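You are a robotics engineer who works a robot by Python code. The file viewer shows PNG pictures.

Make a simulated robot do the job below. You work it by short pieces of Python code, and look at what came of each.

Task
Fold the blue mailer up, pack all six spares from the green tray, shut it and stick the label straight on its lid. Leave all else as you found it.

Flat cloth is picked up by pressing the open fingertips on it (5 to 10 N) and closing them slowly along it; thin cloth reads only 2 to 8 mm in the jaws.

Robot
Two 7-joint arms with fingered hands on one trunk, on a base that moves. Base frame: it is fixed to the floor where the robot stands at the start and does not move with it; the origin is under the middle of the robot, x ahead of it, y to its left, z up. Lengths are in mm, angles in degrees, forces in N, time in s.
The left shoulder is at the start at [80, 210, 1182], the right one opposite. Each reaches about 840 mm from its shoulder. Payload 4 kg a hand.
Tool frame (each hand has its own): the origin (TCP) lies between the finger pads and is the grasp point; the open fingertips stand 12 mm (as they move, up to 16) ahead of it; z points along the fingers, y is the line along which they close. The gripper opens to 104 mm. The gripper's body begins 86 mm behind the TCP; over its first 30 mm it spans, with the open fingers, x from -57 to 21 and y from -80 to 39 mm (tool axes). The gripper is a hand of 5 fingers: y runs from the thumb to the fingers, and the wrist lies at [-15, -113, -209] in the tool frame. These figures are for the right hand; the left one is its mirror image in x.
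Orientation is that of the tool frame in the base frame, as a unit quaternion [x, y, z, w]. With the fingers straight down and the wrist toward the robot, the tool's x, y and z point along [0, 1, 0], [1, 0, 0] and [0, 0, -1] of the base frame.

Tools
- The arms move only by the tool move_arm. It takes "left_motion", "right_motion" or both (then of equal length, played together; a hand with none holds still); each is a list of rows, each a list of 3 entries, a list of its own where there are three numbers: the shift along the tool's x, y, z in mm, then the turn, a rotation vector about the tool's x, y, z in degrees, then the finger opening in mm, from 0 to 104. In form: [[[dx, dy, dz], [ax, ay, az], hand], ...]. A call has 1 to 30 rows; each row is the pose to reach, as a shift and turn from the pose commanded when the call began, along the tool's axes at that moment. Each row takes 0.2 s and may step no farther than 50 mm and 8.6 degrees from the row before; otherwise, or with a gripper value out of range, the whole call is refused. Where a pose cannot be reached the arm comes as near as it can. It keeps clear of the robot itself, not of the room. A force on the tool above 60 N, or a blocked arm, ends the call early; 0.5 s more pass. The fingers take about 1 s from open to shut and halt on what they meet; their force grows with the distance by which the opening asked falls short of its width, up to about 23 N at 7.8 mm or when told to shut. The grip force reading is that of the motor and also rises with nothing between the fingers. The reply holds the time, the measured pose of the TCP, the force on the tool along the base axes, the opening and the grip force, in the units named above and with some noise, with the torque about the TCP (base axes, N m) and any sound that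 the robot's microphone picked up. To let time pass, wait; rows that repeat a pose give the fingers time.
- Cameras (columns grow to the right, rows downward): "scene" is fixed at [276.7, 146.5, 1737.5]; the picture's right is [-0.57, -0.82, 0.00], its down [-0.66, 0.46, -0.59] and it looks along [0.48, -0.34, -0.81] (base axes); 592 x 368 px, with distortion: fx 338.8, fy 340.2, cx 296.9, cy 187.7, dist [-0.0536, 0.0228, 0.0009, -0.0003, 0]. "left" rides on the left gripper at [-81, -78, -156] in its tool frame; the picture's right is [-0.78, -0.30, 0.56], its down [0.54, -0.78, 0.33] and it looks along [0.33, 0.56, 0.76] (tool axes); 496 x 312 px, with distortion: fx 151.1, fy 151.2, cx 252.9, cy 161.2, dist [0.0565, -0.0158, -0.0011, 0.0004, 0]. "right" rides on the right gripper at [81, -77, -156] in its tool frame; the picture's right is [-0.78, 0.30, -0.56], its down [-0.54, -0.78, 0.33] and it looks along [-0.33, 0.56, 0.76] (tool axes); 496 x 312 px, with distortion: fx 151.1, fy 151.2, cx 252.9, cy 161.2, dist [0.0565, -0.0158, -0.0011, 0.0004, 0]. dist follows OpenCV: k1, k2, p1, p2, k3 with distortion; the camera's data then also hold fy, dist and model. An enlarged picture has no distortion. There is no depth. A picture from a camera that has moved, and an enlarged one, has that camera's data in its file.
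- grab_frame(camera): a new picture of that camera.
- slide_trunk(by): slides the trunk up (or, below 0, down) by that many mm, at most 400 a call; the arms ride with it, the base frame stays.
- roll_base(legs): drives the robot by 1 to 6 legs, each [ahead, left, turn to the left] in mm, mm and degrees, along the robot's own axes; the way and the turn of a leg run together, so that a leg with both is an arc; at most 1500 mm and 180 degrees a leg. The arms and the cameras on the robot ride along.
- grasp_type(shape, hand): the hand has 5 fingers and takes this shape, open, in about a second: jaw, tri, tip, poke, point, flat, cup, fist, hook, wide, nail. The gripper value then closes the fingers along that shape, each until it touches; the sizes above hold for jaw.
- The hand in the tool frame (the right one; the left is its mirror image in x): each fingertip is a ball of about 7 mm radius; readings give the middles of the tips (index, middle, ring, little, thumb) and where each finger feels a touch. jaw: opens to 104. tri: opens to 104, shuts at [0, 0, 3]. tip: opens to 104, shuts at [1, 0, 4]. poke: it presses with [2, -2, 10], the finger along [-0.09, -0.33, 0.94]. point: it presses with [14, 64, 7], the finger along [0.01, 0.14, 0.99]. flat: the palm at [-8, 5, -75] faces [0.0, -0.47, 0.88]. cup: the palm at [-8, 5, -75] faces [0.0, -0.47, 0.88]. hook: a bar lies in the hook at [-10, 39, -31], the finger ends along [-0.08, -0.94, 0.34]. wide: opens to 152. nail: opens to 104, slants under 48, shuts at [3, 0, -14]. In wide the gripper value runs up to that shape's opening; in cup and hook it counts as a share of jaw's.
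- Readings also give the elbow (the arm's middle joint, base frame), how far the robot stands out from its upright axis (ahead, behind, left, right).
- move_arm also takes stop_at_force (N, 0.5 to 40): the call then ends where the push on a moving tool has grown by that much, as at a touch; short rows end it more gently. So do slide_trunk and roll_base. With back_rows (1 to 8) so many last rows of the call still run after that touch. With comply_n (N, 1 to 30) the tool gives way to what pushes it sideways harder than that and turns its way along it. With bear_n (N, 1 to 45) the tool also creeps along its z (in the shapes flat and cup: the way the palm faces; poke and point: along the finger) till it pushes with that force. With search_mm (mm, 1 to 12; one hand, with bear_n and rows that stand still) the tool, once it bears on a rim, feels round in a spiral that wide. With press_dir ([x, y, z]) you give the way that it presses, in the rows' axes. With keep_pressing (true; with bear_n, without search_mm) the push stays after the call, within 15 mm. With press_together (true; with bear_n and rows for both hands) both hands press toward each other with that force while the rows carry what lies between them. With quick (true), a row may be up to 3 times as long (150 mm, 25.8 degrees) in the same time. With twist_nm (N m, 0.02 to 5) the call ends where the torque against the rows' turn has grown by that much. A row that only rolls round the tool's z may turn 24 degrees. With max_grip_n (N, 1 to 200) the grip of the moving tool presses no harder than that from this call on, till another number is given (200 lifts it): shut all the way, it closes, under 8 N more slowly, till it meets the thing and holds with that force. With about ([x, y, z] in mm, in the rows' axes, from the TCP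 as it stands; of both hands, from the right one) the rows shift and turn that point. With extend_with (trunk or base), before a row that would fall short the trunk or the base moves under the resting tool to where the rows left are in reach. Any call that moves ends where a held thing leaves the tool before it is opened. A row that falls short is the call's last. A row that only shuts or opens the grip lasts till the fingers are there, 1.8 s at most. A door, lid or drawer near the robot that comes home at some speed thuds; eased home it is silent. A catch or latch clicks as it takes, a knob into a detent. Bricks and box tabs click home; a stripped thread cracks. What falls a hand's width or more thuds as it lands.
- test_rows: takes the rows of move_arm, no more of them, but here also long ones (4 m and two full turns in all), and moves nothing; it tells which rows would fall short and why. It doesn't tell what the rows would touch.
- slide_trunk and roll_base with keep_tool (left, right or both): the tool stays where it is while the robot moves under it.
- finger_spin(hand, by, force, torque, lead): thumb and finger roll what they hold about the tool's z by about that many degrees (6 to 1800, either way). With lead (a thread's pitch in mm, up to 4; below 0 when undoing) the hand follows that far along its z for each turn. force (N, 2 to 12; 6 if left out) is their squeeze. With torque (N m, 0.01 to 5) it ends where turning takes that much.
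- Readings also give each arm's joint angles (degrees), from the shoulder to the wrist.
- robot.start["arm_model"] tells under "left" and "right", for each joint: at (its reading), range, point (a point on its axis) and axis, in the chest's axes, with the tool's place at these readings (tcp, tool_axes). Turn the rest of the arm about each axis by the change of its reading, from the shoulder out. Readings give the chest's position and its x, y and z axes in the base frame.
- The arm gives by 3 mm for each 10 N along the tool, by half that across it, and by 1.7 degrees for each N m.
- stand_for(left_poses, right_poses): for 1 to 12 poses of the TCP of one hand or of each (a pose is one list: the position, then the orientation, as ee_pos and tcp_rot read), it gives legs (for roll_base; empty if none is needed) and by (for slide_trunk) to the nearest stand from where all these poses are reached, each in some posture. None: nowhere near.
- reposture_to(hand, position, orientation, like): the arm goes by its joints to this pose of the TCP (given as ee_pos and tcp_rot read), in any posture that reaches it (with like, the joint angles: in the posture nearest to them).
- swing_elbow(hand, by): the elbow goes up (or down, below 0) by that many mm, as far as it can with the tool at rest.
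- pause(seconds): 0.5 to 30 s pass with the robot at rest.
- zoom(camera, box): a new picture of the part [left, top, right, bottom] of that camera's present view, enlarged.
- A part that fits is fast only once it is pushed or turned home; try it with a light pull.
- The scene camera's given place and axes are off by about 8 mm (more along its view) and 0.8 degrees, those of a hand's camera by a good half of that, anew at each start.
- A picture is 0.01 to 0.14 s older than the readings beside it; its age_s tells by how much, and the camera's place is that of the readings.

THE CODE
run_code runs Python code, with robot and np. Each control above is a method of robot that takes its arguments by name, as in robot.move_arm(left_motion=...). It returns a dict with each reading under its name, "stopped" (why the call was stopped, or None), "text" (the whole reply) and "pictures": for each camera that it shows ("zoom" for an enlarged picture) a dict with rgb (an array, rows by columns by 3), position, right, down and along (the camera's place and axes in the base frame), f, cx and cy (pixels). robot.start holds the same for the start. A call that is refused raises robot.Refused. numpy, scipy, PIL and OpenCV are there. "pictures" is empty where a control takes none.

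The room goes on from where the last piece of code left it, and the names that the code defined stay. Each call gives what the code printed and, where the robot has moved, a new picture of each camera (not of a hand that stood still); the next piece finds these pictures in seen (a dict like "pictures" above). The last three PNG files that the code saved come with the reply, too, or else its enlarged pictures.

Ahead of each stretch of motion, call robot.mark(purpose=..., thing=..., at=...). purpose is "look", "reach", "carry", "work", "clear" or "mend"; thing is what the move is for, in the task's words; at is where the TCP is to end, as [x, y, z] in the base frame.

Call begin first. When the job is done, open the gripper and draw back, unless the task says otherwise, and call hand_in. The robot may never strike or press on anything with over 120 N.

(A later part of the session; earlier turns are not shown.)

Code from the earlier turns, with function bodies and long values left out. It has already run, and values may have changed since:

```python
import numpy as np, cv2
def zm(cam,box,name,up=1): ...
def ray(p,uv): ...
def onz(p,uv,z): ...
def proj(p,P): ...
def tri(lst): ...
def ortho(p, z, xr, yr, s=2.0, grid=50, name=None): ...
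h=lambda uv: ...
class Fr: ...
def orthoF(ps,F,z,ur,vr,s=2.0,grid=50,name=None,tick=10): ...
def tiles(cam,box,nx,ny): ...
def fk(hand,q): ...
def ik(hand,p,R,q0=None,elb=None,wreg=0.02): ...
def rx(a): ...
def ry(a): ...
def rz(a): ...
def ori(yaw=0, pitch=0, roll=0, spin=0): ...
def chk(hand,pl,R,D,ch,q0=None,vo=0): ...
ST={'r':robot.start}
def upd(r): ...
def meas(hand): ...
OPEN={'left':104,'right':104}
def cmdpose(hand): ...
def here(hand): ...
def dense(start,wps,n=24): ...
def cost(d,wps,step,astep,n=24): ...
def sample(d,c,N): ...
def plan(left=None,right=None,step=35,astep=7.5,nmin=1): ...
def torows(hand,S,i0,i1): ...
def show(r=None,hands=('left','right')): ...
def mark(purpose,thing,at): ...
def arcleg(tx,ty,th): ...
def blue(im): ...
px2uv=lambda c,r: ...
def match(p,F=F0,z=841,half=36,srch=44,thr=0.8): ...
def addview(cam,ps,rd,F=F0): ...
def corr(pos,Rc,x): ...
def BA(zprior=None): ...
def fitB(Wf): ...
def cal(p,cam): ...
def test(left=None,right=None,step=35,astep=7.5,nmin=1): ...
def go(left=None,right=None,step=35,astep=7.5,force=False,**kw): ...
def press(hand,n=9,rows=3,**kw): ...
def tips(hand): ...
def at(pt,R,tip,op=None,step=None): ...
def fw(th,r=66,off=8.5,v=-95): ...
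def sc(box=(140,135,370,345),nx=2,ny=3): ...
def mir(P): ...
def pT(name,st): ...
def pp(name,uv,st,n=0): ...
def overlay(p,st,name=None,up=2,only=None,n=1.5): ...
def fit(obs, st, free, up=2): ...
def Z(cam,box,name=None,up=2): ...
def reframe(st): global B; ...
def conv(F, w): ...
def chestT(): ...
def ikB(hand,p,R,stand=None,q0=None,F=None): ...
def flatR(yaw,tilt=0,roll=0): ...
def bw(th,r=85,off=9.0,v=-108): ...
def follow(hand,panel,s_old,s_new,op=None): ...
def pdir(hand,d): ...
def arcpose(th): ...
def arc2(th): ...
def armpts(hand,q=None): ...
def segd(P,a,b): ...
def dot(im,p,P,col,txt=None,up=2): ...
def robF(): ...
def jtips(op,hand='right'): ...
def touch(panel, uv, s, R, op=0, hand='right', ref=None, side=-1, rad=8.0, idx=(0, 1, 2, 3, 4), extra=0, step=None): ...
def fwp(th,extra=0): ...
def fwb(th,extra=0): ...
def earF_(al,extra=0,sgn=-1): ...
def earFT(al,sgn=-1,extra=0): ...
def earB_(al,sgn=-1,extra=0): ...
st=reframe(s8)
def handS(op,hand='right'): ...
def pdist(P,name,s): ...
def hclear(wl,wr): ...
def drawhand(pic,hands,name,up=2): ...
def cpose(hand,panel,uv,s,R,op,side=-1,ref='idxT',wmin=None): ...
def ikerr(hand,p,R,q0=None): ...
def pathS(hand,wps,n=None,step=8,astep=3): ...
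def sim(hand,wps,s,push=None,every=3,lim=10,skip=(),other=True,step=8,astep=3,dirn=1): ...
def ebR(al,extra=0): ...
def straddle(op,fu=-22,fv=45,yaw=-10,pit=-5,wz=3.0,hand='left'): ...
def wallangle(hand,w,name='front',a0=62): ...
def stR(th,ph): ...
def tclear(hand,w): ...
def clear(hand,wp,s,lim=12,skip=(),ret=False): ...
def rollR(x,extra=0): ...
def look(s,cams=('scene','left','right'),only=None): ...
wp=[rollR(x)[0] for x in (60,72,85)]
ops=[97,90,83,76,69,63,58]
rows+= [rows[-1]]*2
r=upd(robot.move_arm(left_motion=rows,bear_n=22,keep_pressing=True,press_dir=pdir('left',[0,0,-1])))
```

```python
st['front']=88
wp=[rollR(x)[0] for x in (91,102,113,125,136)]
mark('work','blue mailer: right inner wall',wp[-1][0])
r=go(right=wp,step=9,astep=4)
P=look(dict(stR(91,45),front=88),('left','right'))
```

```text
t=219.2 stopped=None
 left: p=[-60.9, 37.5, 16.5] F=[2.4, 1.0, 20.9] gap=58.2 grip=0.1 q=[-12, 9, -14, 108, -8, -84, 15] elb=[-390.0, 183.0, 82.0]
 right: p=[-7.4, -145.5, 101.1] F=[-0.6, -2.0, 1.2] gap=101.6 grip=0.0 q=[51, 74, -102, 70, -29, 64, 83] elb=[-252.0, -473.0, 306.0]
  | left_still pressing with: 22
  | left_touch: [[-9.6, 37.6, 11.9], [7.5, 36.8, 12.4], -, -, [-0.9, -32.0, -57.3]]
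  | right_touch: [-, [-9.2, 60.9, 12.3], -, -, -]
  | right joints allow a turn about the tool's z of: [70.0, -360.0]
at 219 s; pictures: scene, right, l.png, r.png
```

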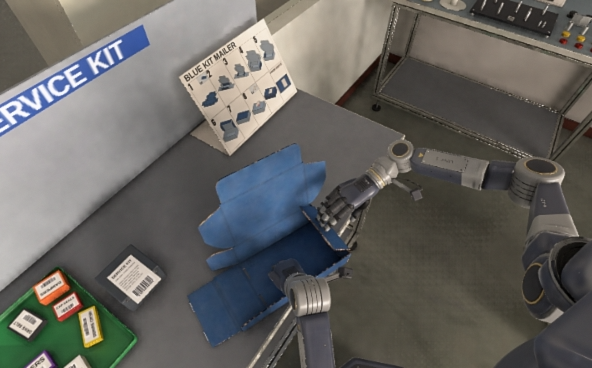

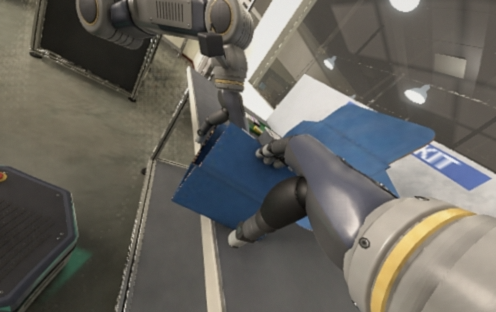

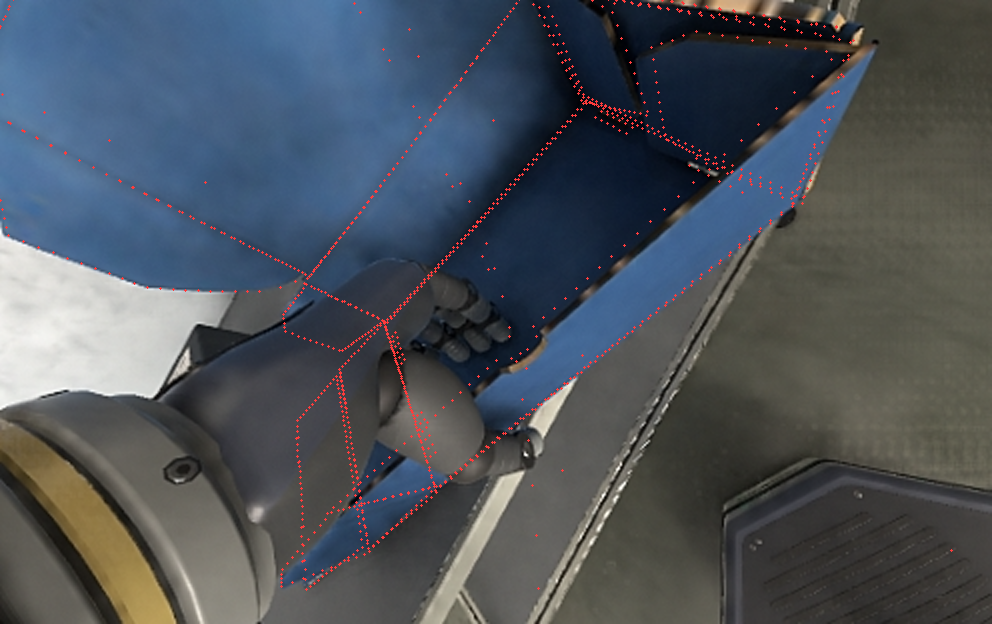

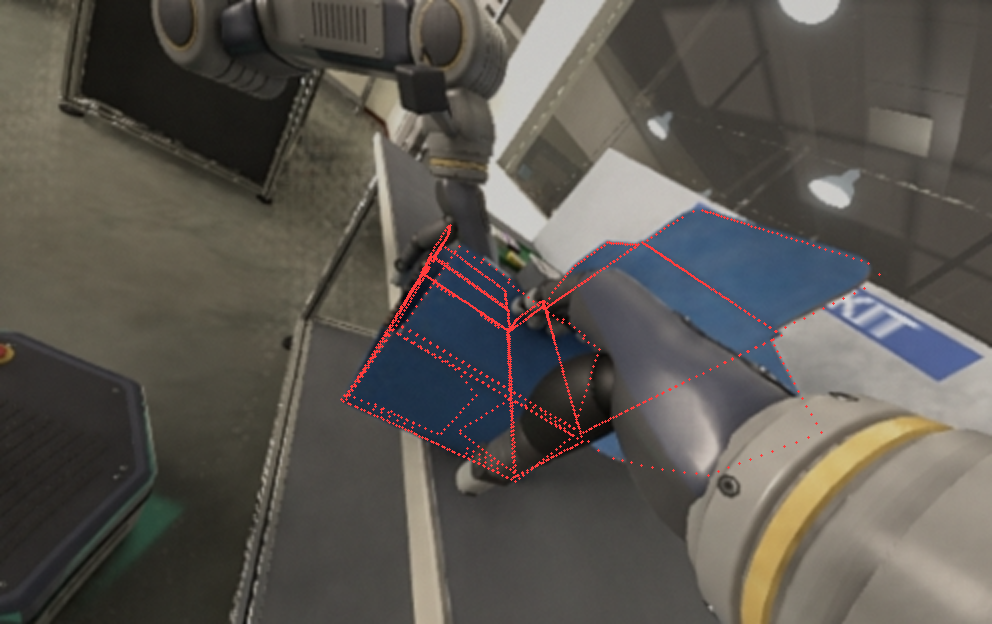

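```python
qa=Z('left',(255,0,455,125),'a.png'); qb=Z('right',(150,100,330,250),'b.png'); qc=Z('scene',(290,185,375,275),'c.png')
```

```text
at 219 s; pictures: a.png, b.png, c.png
```

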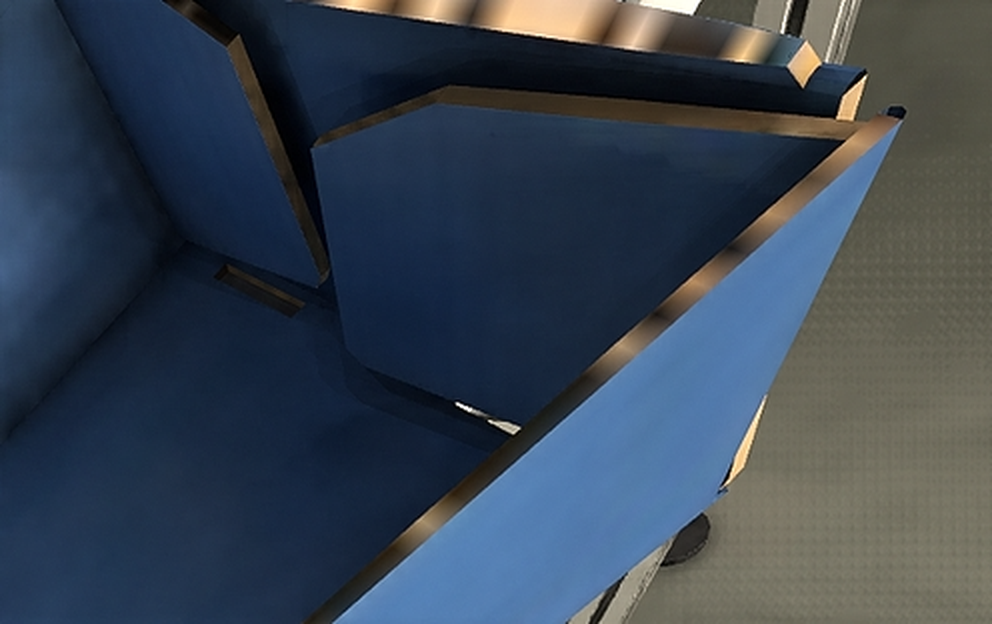

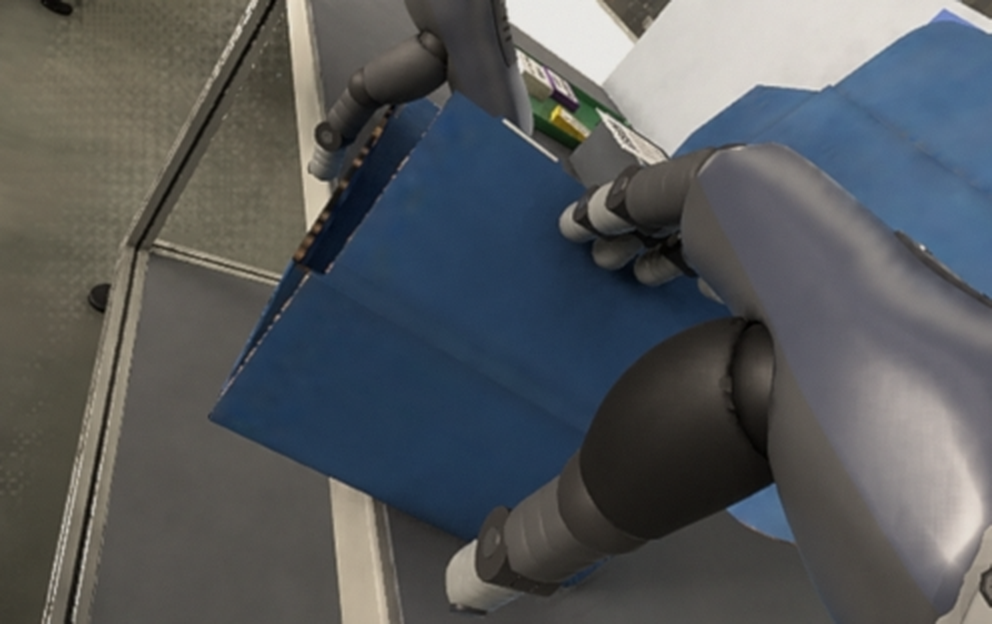

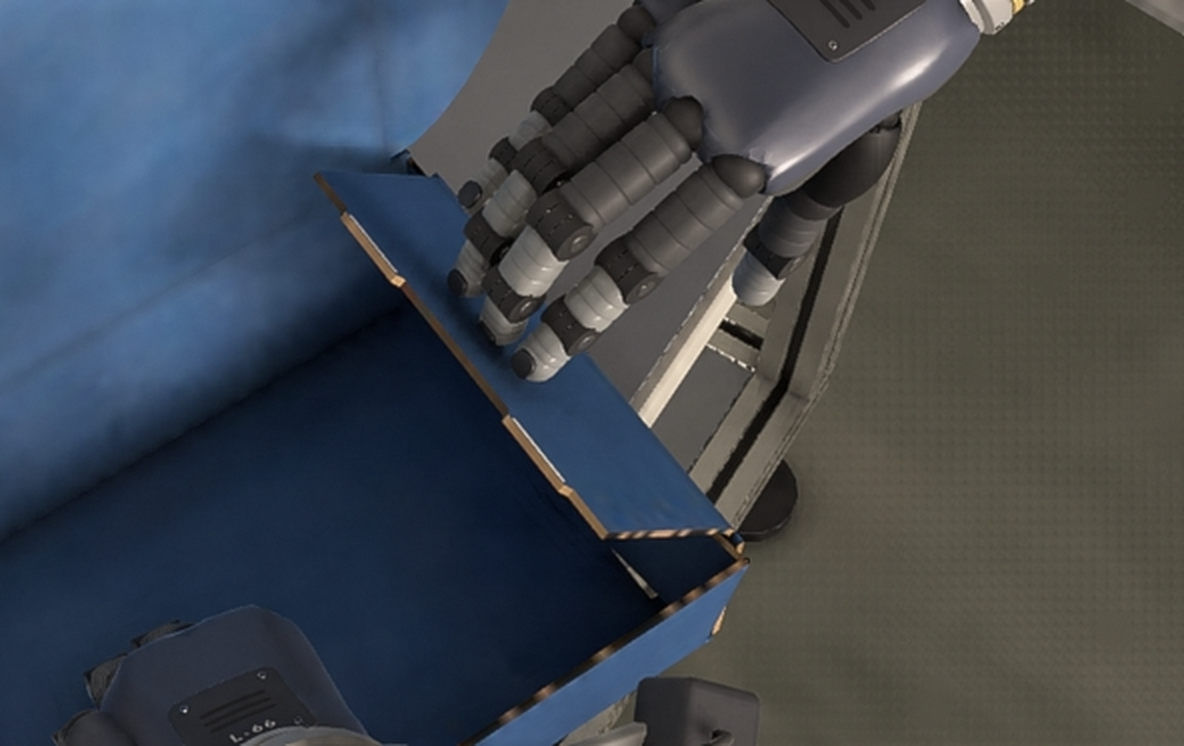

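```python
wp=[rollR(x)[0] for x in (147,158,170,181,192)]
mark('work','blue mailer: right inner wall',wp[-1][0])
r=go(right=wp,step=9,astep=4)
qa=Z('left',(255,0,455,125),'a.png'); qb=Z('right',(150,100,330,250),'b.png'); qc=Z('scene',(290,185,375,275),'c.png')
```

```text
t=220.9 stopped=None
 left: p=[-61.2, 37.2, 17.0] F=[2.7, 0.5, 21.3] gap=50.7 grip=1.5 q=[-12, 9, -14, 108, -8, -84, 15] elb=[-395.0, 184.0, 84.0]
 right: p=[-8.3, -122.3, 63.9] F=[-0.2, -0.8, 3.3] gap=96.0 grip=0.0 q=[46, 78, -107, 73, -35, 54, 88] elb=[-226.0, -460.0, 321.0]
  | left_still pressing with: 22
  | left_touch: [[-9.9, 38.1, 10.8], [6.9, 30.8, 12.2], -, -, [-0.9, -29.7, -58.1]]
  | right_touch: [[5.8, 54.5, 8.6], [-10.5, 54.9, 8.9], -, -, -]
  | right joints allow a turn about the tool's z of: [70.0, -360.0]
at 221 s; pictures: scene, right, left, a.png, b.png, c.png
```

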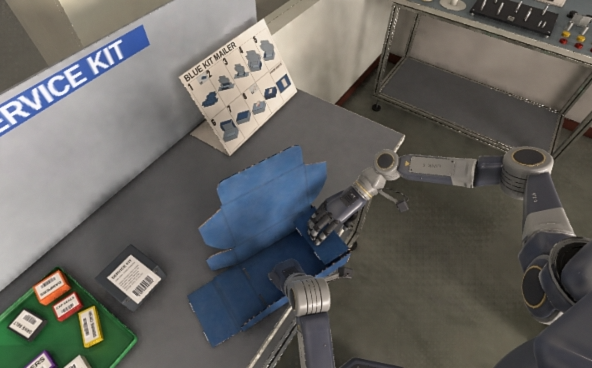

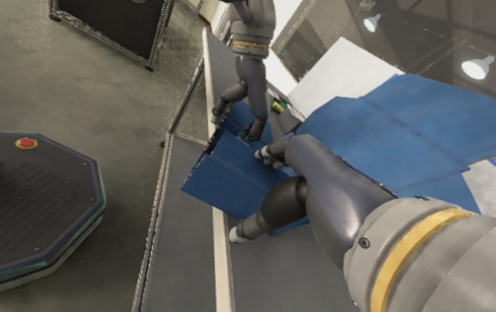

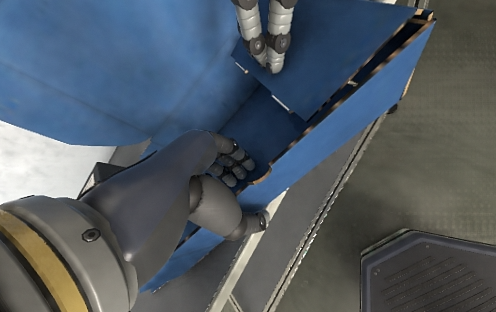

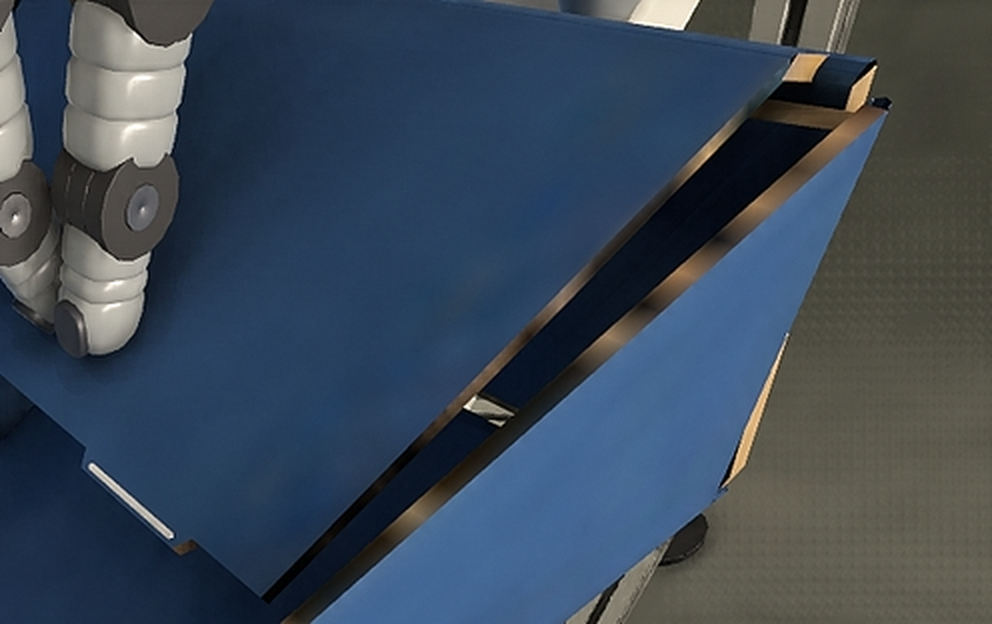

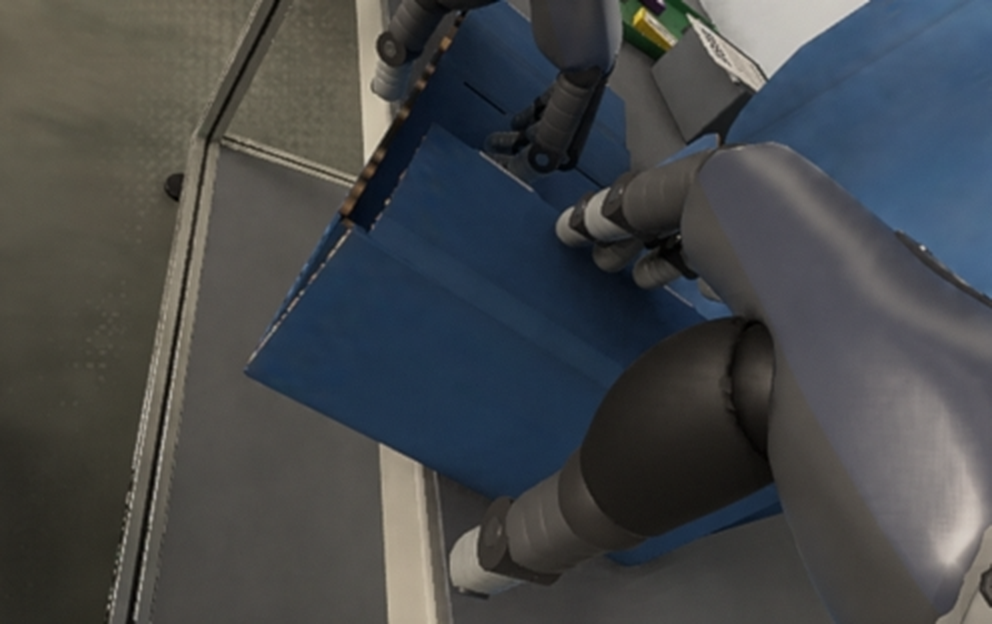

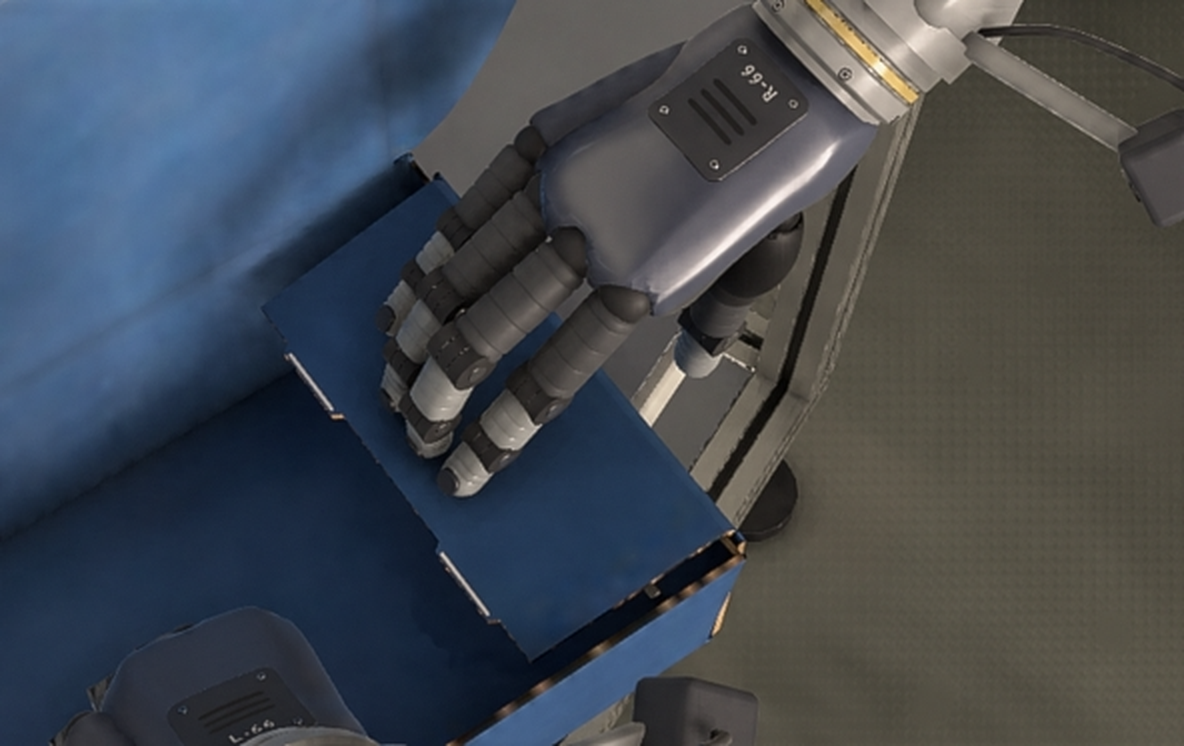

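```python
def tipon(hand,panel,uv,s,R,op,ref='midT',side=-1):
    S,r,N=handS(op,hand); i=list(N).index(ref); n=pT(panel,s)[0][:,2]*side
    return (pp(panel,uv,s,1.5*side)+n*r[i]-R@S[i],R,op)
def endR(ph):
    f=lambda v:np.interp(ph,[100,135,150,165,180],v)
    s=dict(stR(f([94,93,92,91,90]),ph),front=88)
    return tipon('right','inR',(3,f([-263,-261,-260,-260,-260])),s,ori(90,f([19,11,7,3,0])),f([98,78,58,34,10])),s
for ph in (101,112,124,135,150,165,180):
    w,s=endR(ph); print(ph,w[0].round(0),{k:v[:3] for k,v in clear('right',w,s,16).items()})
wp=[endR(ph)[0] for ph in (112,124,135,147)]
mark('work','blue mailer: right inner wall',wp[-1][0])
r=go(right=wp,step=7,astep=3)
qa=Z('left',(255,0,455,125),'a.png'); qb=Z('right',(150,100,330,250),'b.png'); qc=Z('scene',(290,185,375,275),'c.png')
```

```text
101 [  -8. -119.   60.] {'inR': (-0.0, 'midT', [3.0, -263.0])}
112 [  -8. -119.   54.] {'inR': (-0.0, 'midT', [3.0, -262.0])}
124 [  -8. -121.   47.] {'inR': (-0.0, 'midT', [3.0, -262.0])}
135 [  -8. -124.   41.] {'spR': (15.9, 'idx0', [-16.0, -210.0]), 'inR': (-0.0, 'midT', [3.0, -261.0])}
150 [  -8. -125.   37.] {'spR': (12.0, 'idx0', [-16.0, -210.0]), 'inR': (0.0, 'midT', [3.0, -260.0])}
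165 [  -8. -125.   33.] {'efR': (15.2, 'thbT', [-106.0, -199.0]), 'ebR': (13.3, 'lit0', [149.0, -180.0]), 'sideR': (12.2, 'thbT', [-8.0, -156.0]), 'spR': (10.1, 'idx0', [-16.0, -210.0]), 'inR': (-0.0, 'midT', [3.0, -260.0])}
180 [  -8. -126.   30.] {'base': (15.7, 'midT', [3.0, -114.0]), 'efR': (2.5, 'idxT', [-104.0, -193.0]), 'ebR': (3.2, 'midT', [90.0, -202.0]), 'sideR': (0.9, 'thbT', [-8.0, -154.0]), 'spR': (7.8, 'idx0', [-16.0, -210.0]), 'inR': (-0.0, 'midT', [3.0, -260.0])}
t=222.5 stopped=None
 left: p=[-61.7, 37.3, 16.6] F=[0.4, -1.3, 23.2] gap=55.8 grip=0.0 q=[-12, 9, -14, 108, -7, -84, 15] elb=[-391.0, 184.0, 81.0]
 right: p=[-7.1, -123.4, 41.7] F=[0.1, 1.8, 10.8] gap=96.2 grip=4.9 q=[40, 84, -113, 75, -40, 48, 97] elb=[-201.0, -444.0, 352.0]
  | left_still pressing with: 22
  | left_touch: [[-9.1, 39.2, 11.8], -, -, -, -]
  | right_touch: [[6.0, 50.8, 8.3], [-11.2, 51.0, 7.1], [-28.3, 47.0, 2.8], -, -]
  | right joints allow a turn about the tool's z of: [50.0, -360.0]
at 224 s; pictures: scene, right, left, a.png, b.png, c.png
```

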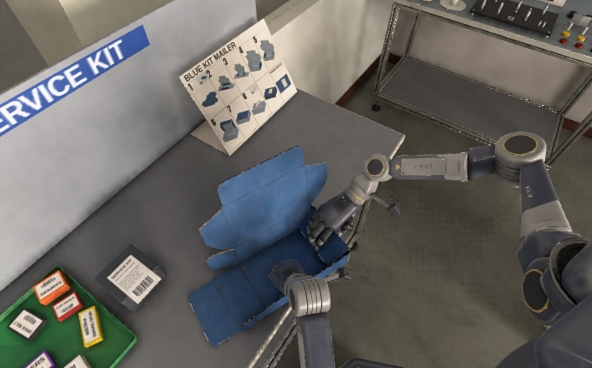

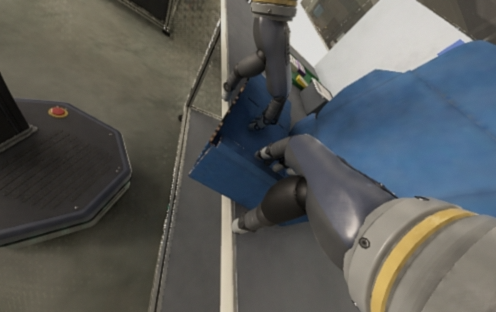

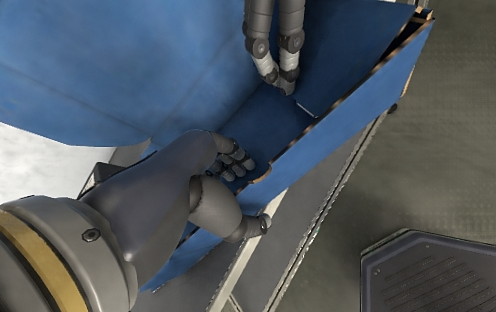

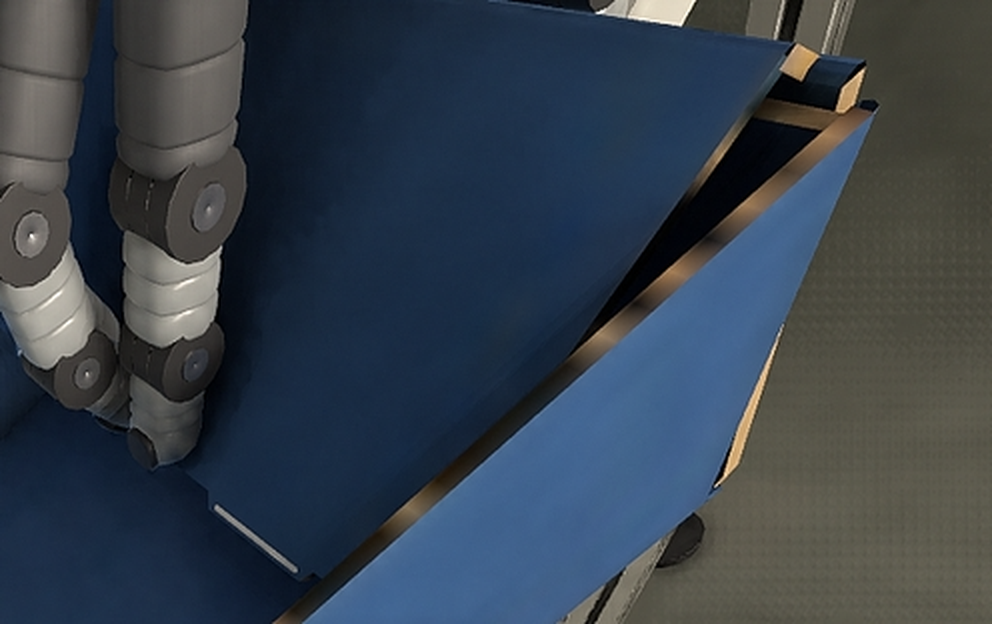

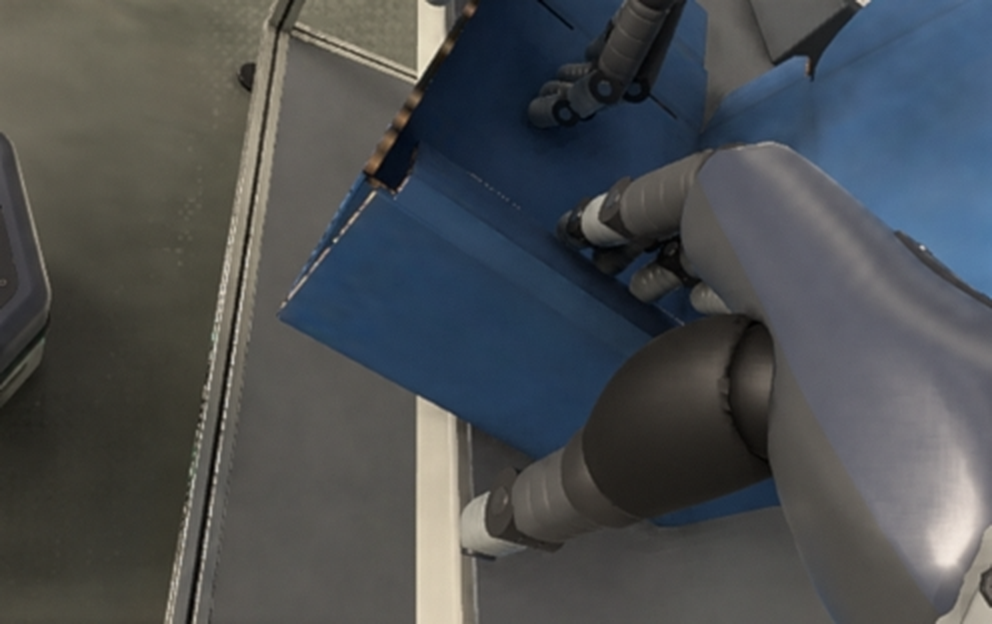

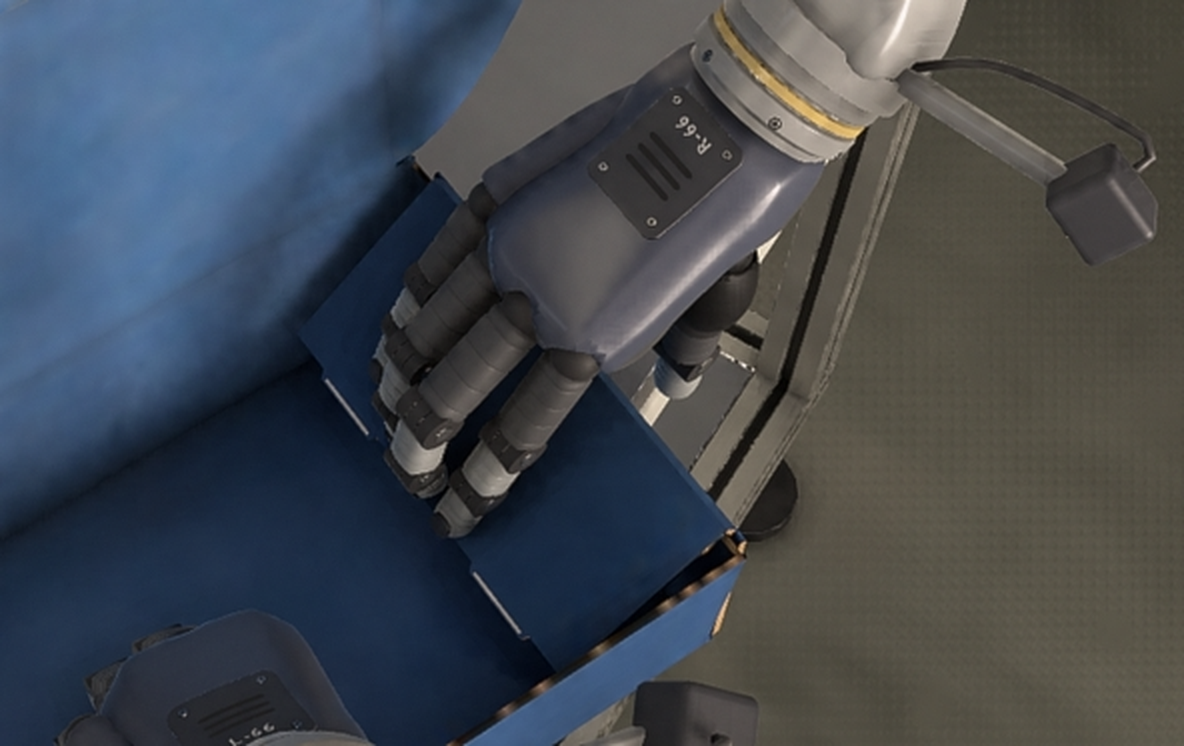

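```python
obs=[(qc,(301,337),'inR',(76,-282.7)),(qc,(322,381),'inR',(56,-285.5)),(qc,(470,574),'inR',(-30,-285.5)),(qc,(524,641),'inR',(-56,-285.5)),(qa,(298,577),'inR',(-56,-285.5)),(qa,(212,508),'inR',(-30,-285.5)),
 (qa,(855,80),'sideR',(-82.7,-203.5)),(qa,(790,62),'spR',(-79,-209.5)),(qb,(280,318),'sideR',(-82.7,-128.5)),(qb,(378,188),'sideR',(-82.7,-203.5)),(qc,(440,177),'sideR',(82.7,-203.5)),(qc,(405,162),'back',(156.4,-125)),(qa,(868,108),'front',(-156.4,-125))]
s2=fit(obs,dict(stR(93,120),front=86),['u','v','w','sideR','spR','inR','back','front'])
overlay(qa,s2,'a.png'); overlay(qc,s2,'c.png')
print(tips('right'),ST['r']['right_fingertips'],ST['r']['right_moment'], here('right')[0])
T=tips('right'); R_,t_=pT('inR',s2); print(((T-t_)@R_).round(1))
qd=Z('left',(395,0,445,40),'d.png')
```

```text
{'u': -0.6, 'v': 0.5, 'w': -0.2, 'sideR': 88.9, 'spR': 45.9, 'inR': 81.5, 'back': 79.3, 'front': 84.4} res [1.3 1.2 0.8 1.9 0.6 0.4 1.  0.5 3.  1.9 1.1 1.4 0.7]
[[ -13.   -68.4   45.8]
 [   3.8  -70.    46.7]
 [  20.7  -72.7   49.2]
 [  35.4  -76.2   64.7]
 [  -7.2 -168.6   30.3]] [[6.0, 55.0, 3.8], [-10.8, 53.6, 2.8], [-27.8, 51.3, 0.1], [-42.6, 50.1, -15.7], [0.0, -46.4, 4.8]] [0.52, -0.15, 0.01] [  -7.14317023 -123.44012358   38.53204878]
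[[ -12.4 -275.9   -5.6]
 [   4.4 -274.    -5.4]
 [  21.3 -270.4   -5.8]
 [  36.  -258.4  -16.2]
 [  -6.6 -204.3   66.2]]
at 226 s; pictures: a.png, c.png, d.png
```

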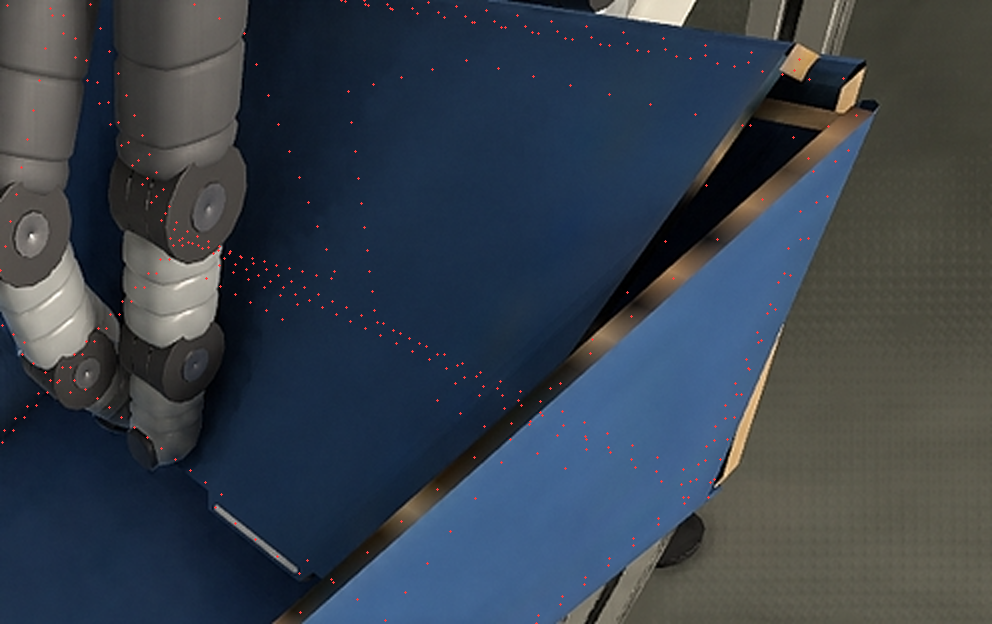

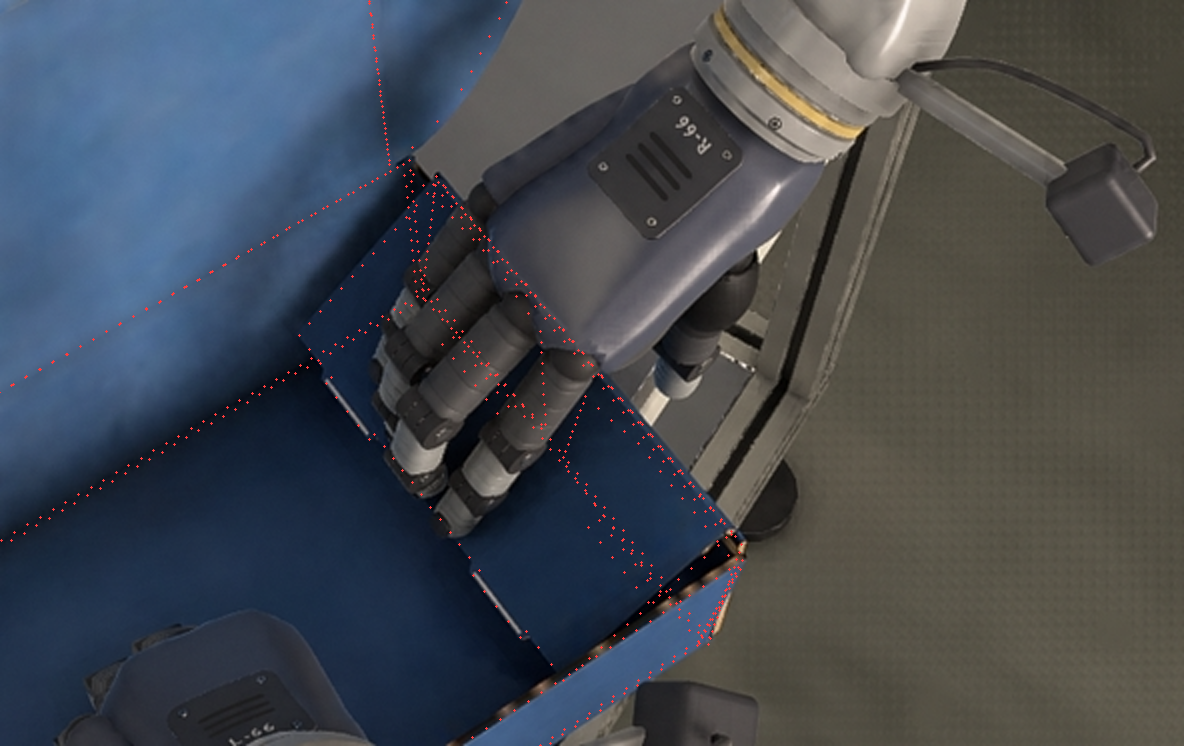

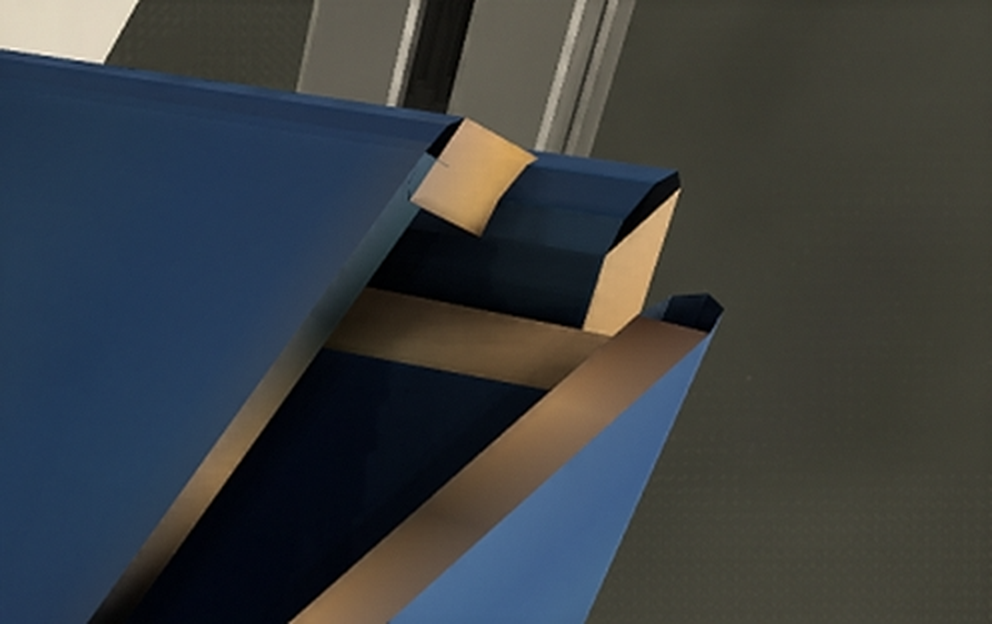

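```python
qa=Z('scene',(305,195,335,220),'a.png'); qb=Z('scene',(335,235,365,262),'b.png'); qc=Z('right',(185,135,245,185),'c.png')
```

```text
at 229 s; pictures: a.png, b.png, c.png
```

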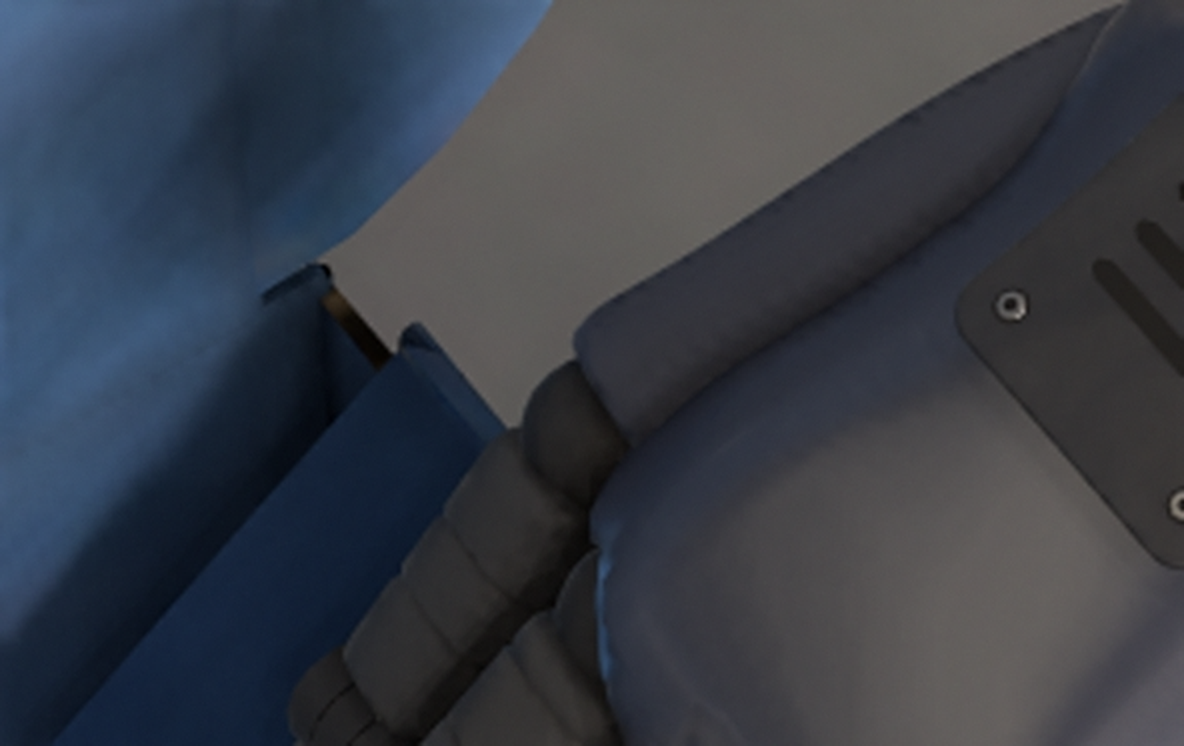

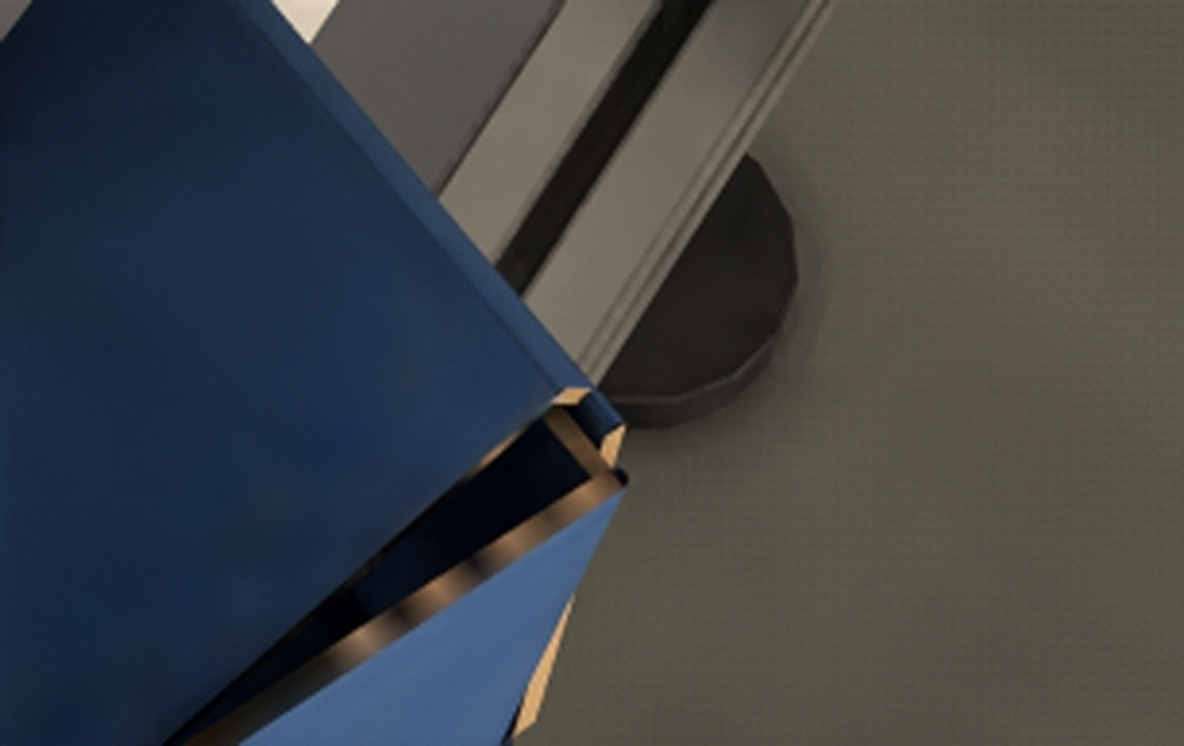

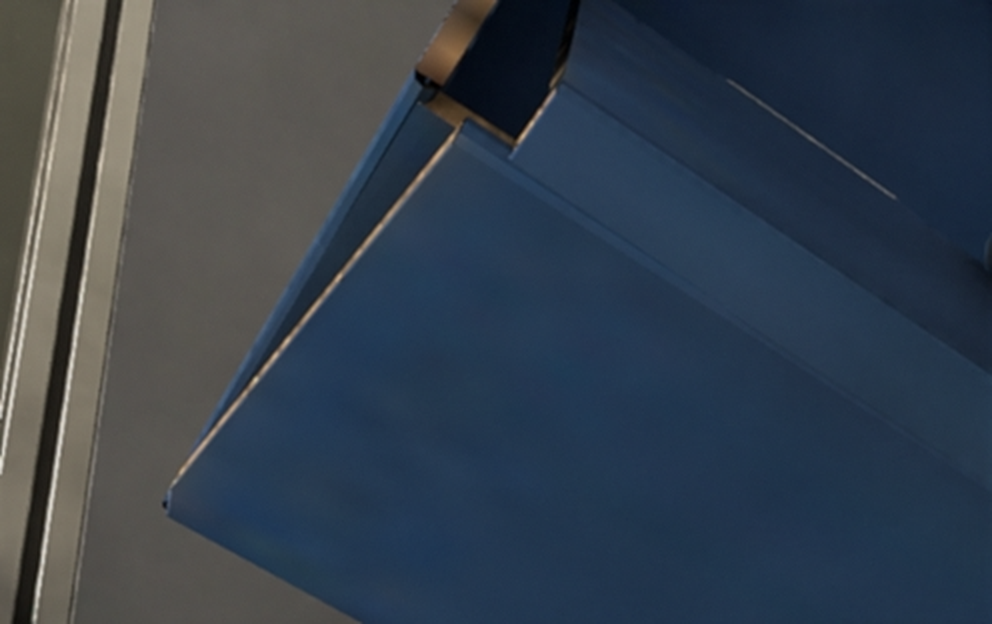

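```python
s3=dict(s2,u=0,v=0,w=0)
P=look(s3,('left','right'),only=['base','front','back','lid','tuck','flR','flL','sideR','inR','efL','ebL'])
qs=Z('scene',(170,120,420,360)); overlay(qs,s3,'s.png',only=['base','front','back','lid','tuck','flR','flL','sideR','inR','efL','ebL','sideL','inL'])
r=upd(robot.pause(seconds=0.5)); show(r); print(r['right_moment'],r['left_moment'])
```

```text
t=232.1 stopped=None
 left: p=[-61.5, 37.6, 16.5] F=[1.6, -0.6, 22.4] gap=56.9 grip=0.0 q=[-12, 9, -14, 108, -8, -84, 15] elb=[-393.0, 186.0, 82.0]
 right: p=[-6.8, -123.5, 41.3] F=[-0.3, 1.7, 9.5] gap=95.8 grip=4.6 q=[40, 83, -113, 75, -40, 48, 97] elb=[-201.0, -444.0, 352.0]
  | left_mean force: [0.95, -0.2, 22.33]
  | left_still pressing with: 22
  | left_touch: [[-10.4, 37.8, 10.9], [6.8, 35.2, 11.2], -, -, -]
  | right_mean force: [-0.27, 1.69, 9.42]
  | right_touch: [[6.3, 51.2, 7.9], [-10.8, 51.3, 7.2], [-28.2, 46.0, 2.9], -, -]
[0.47, -0.06, 0.0] [-0.27, -0.84, 0.04]
at 232 s; pictures: scene, l.png, r.png, s.png
```

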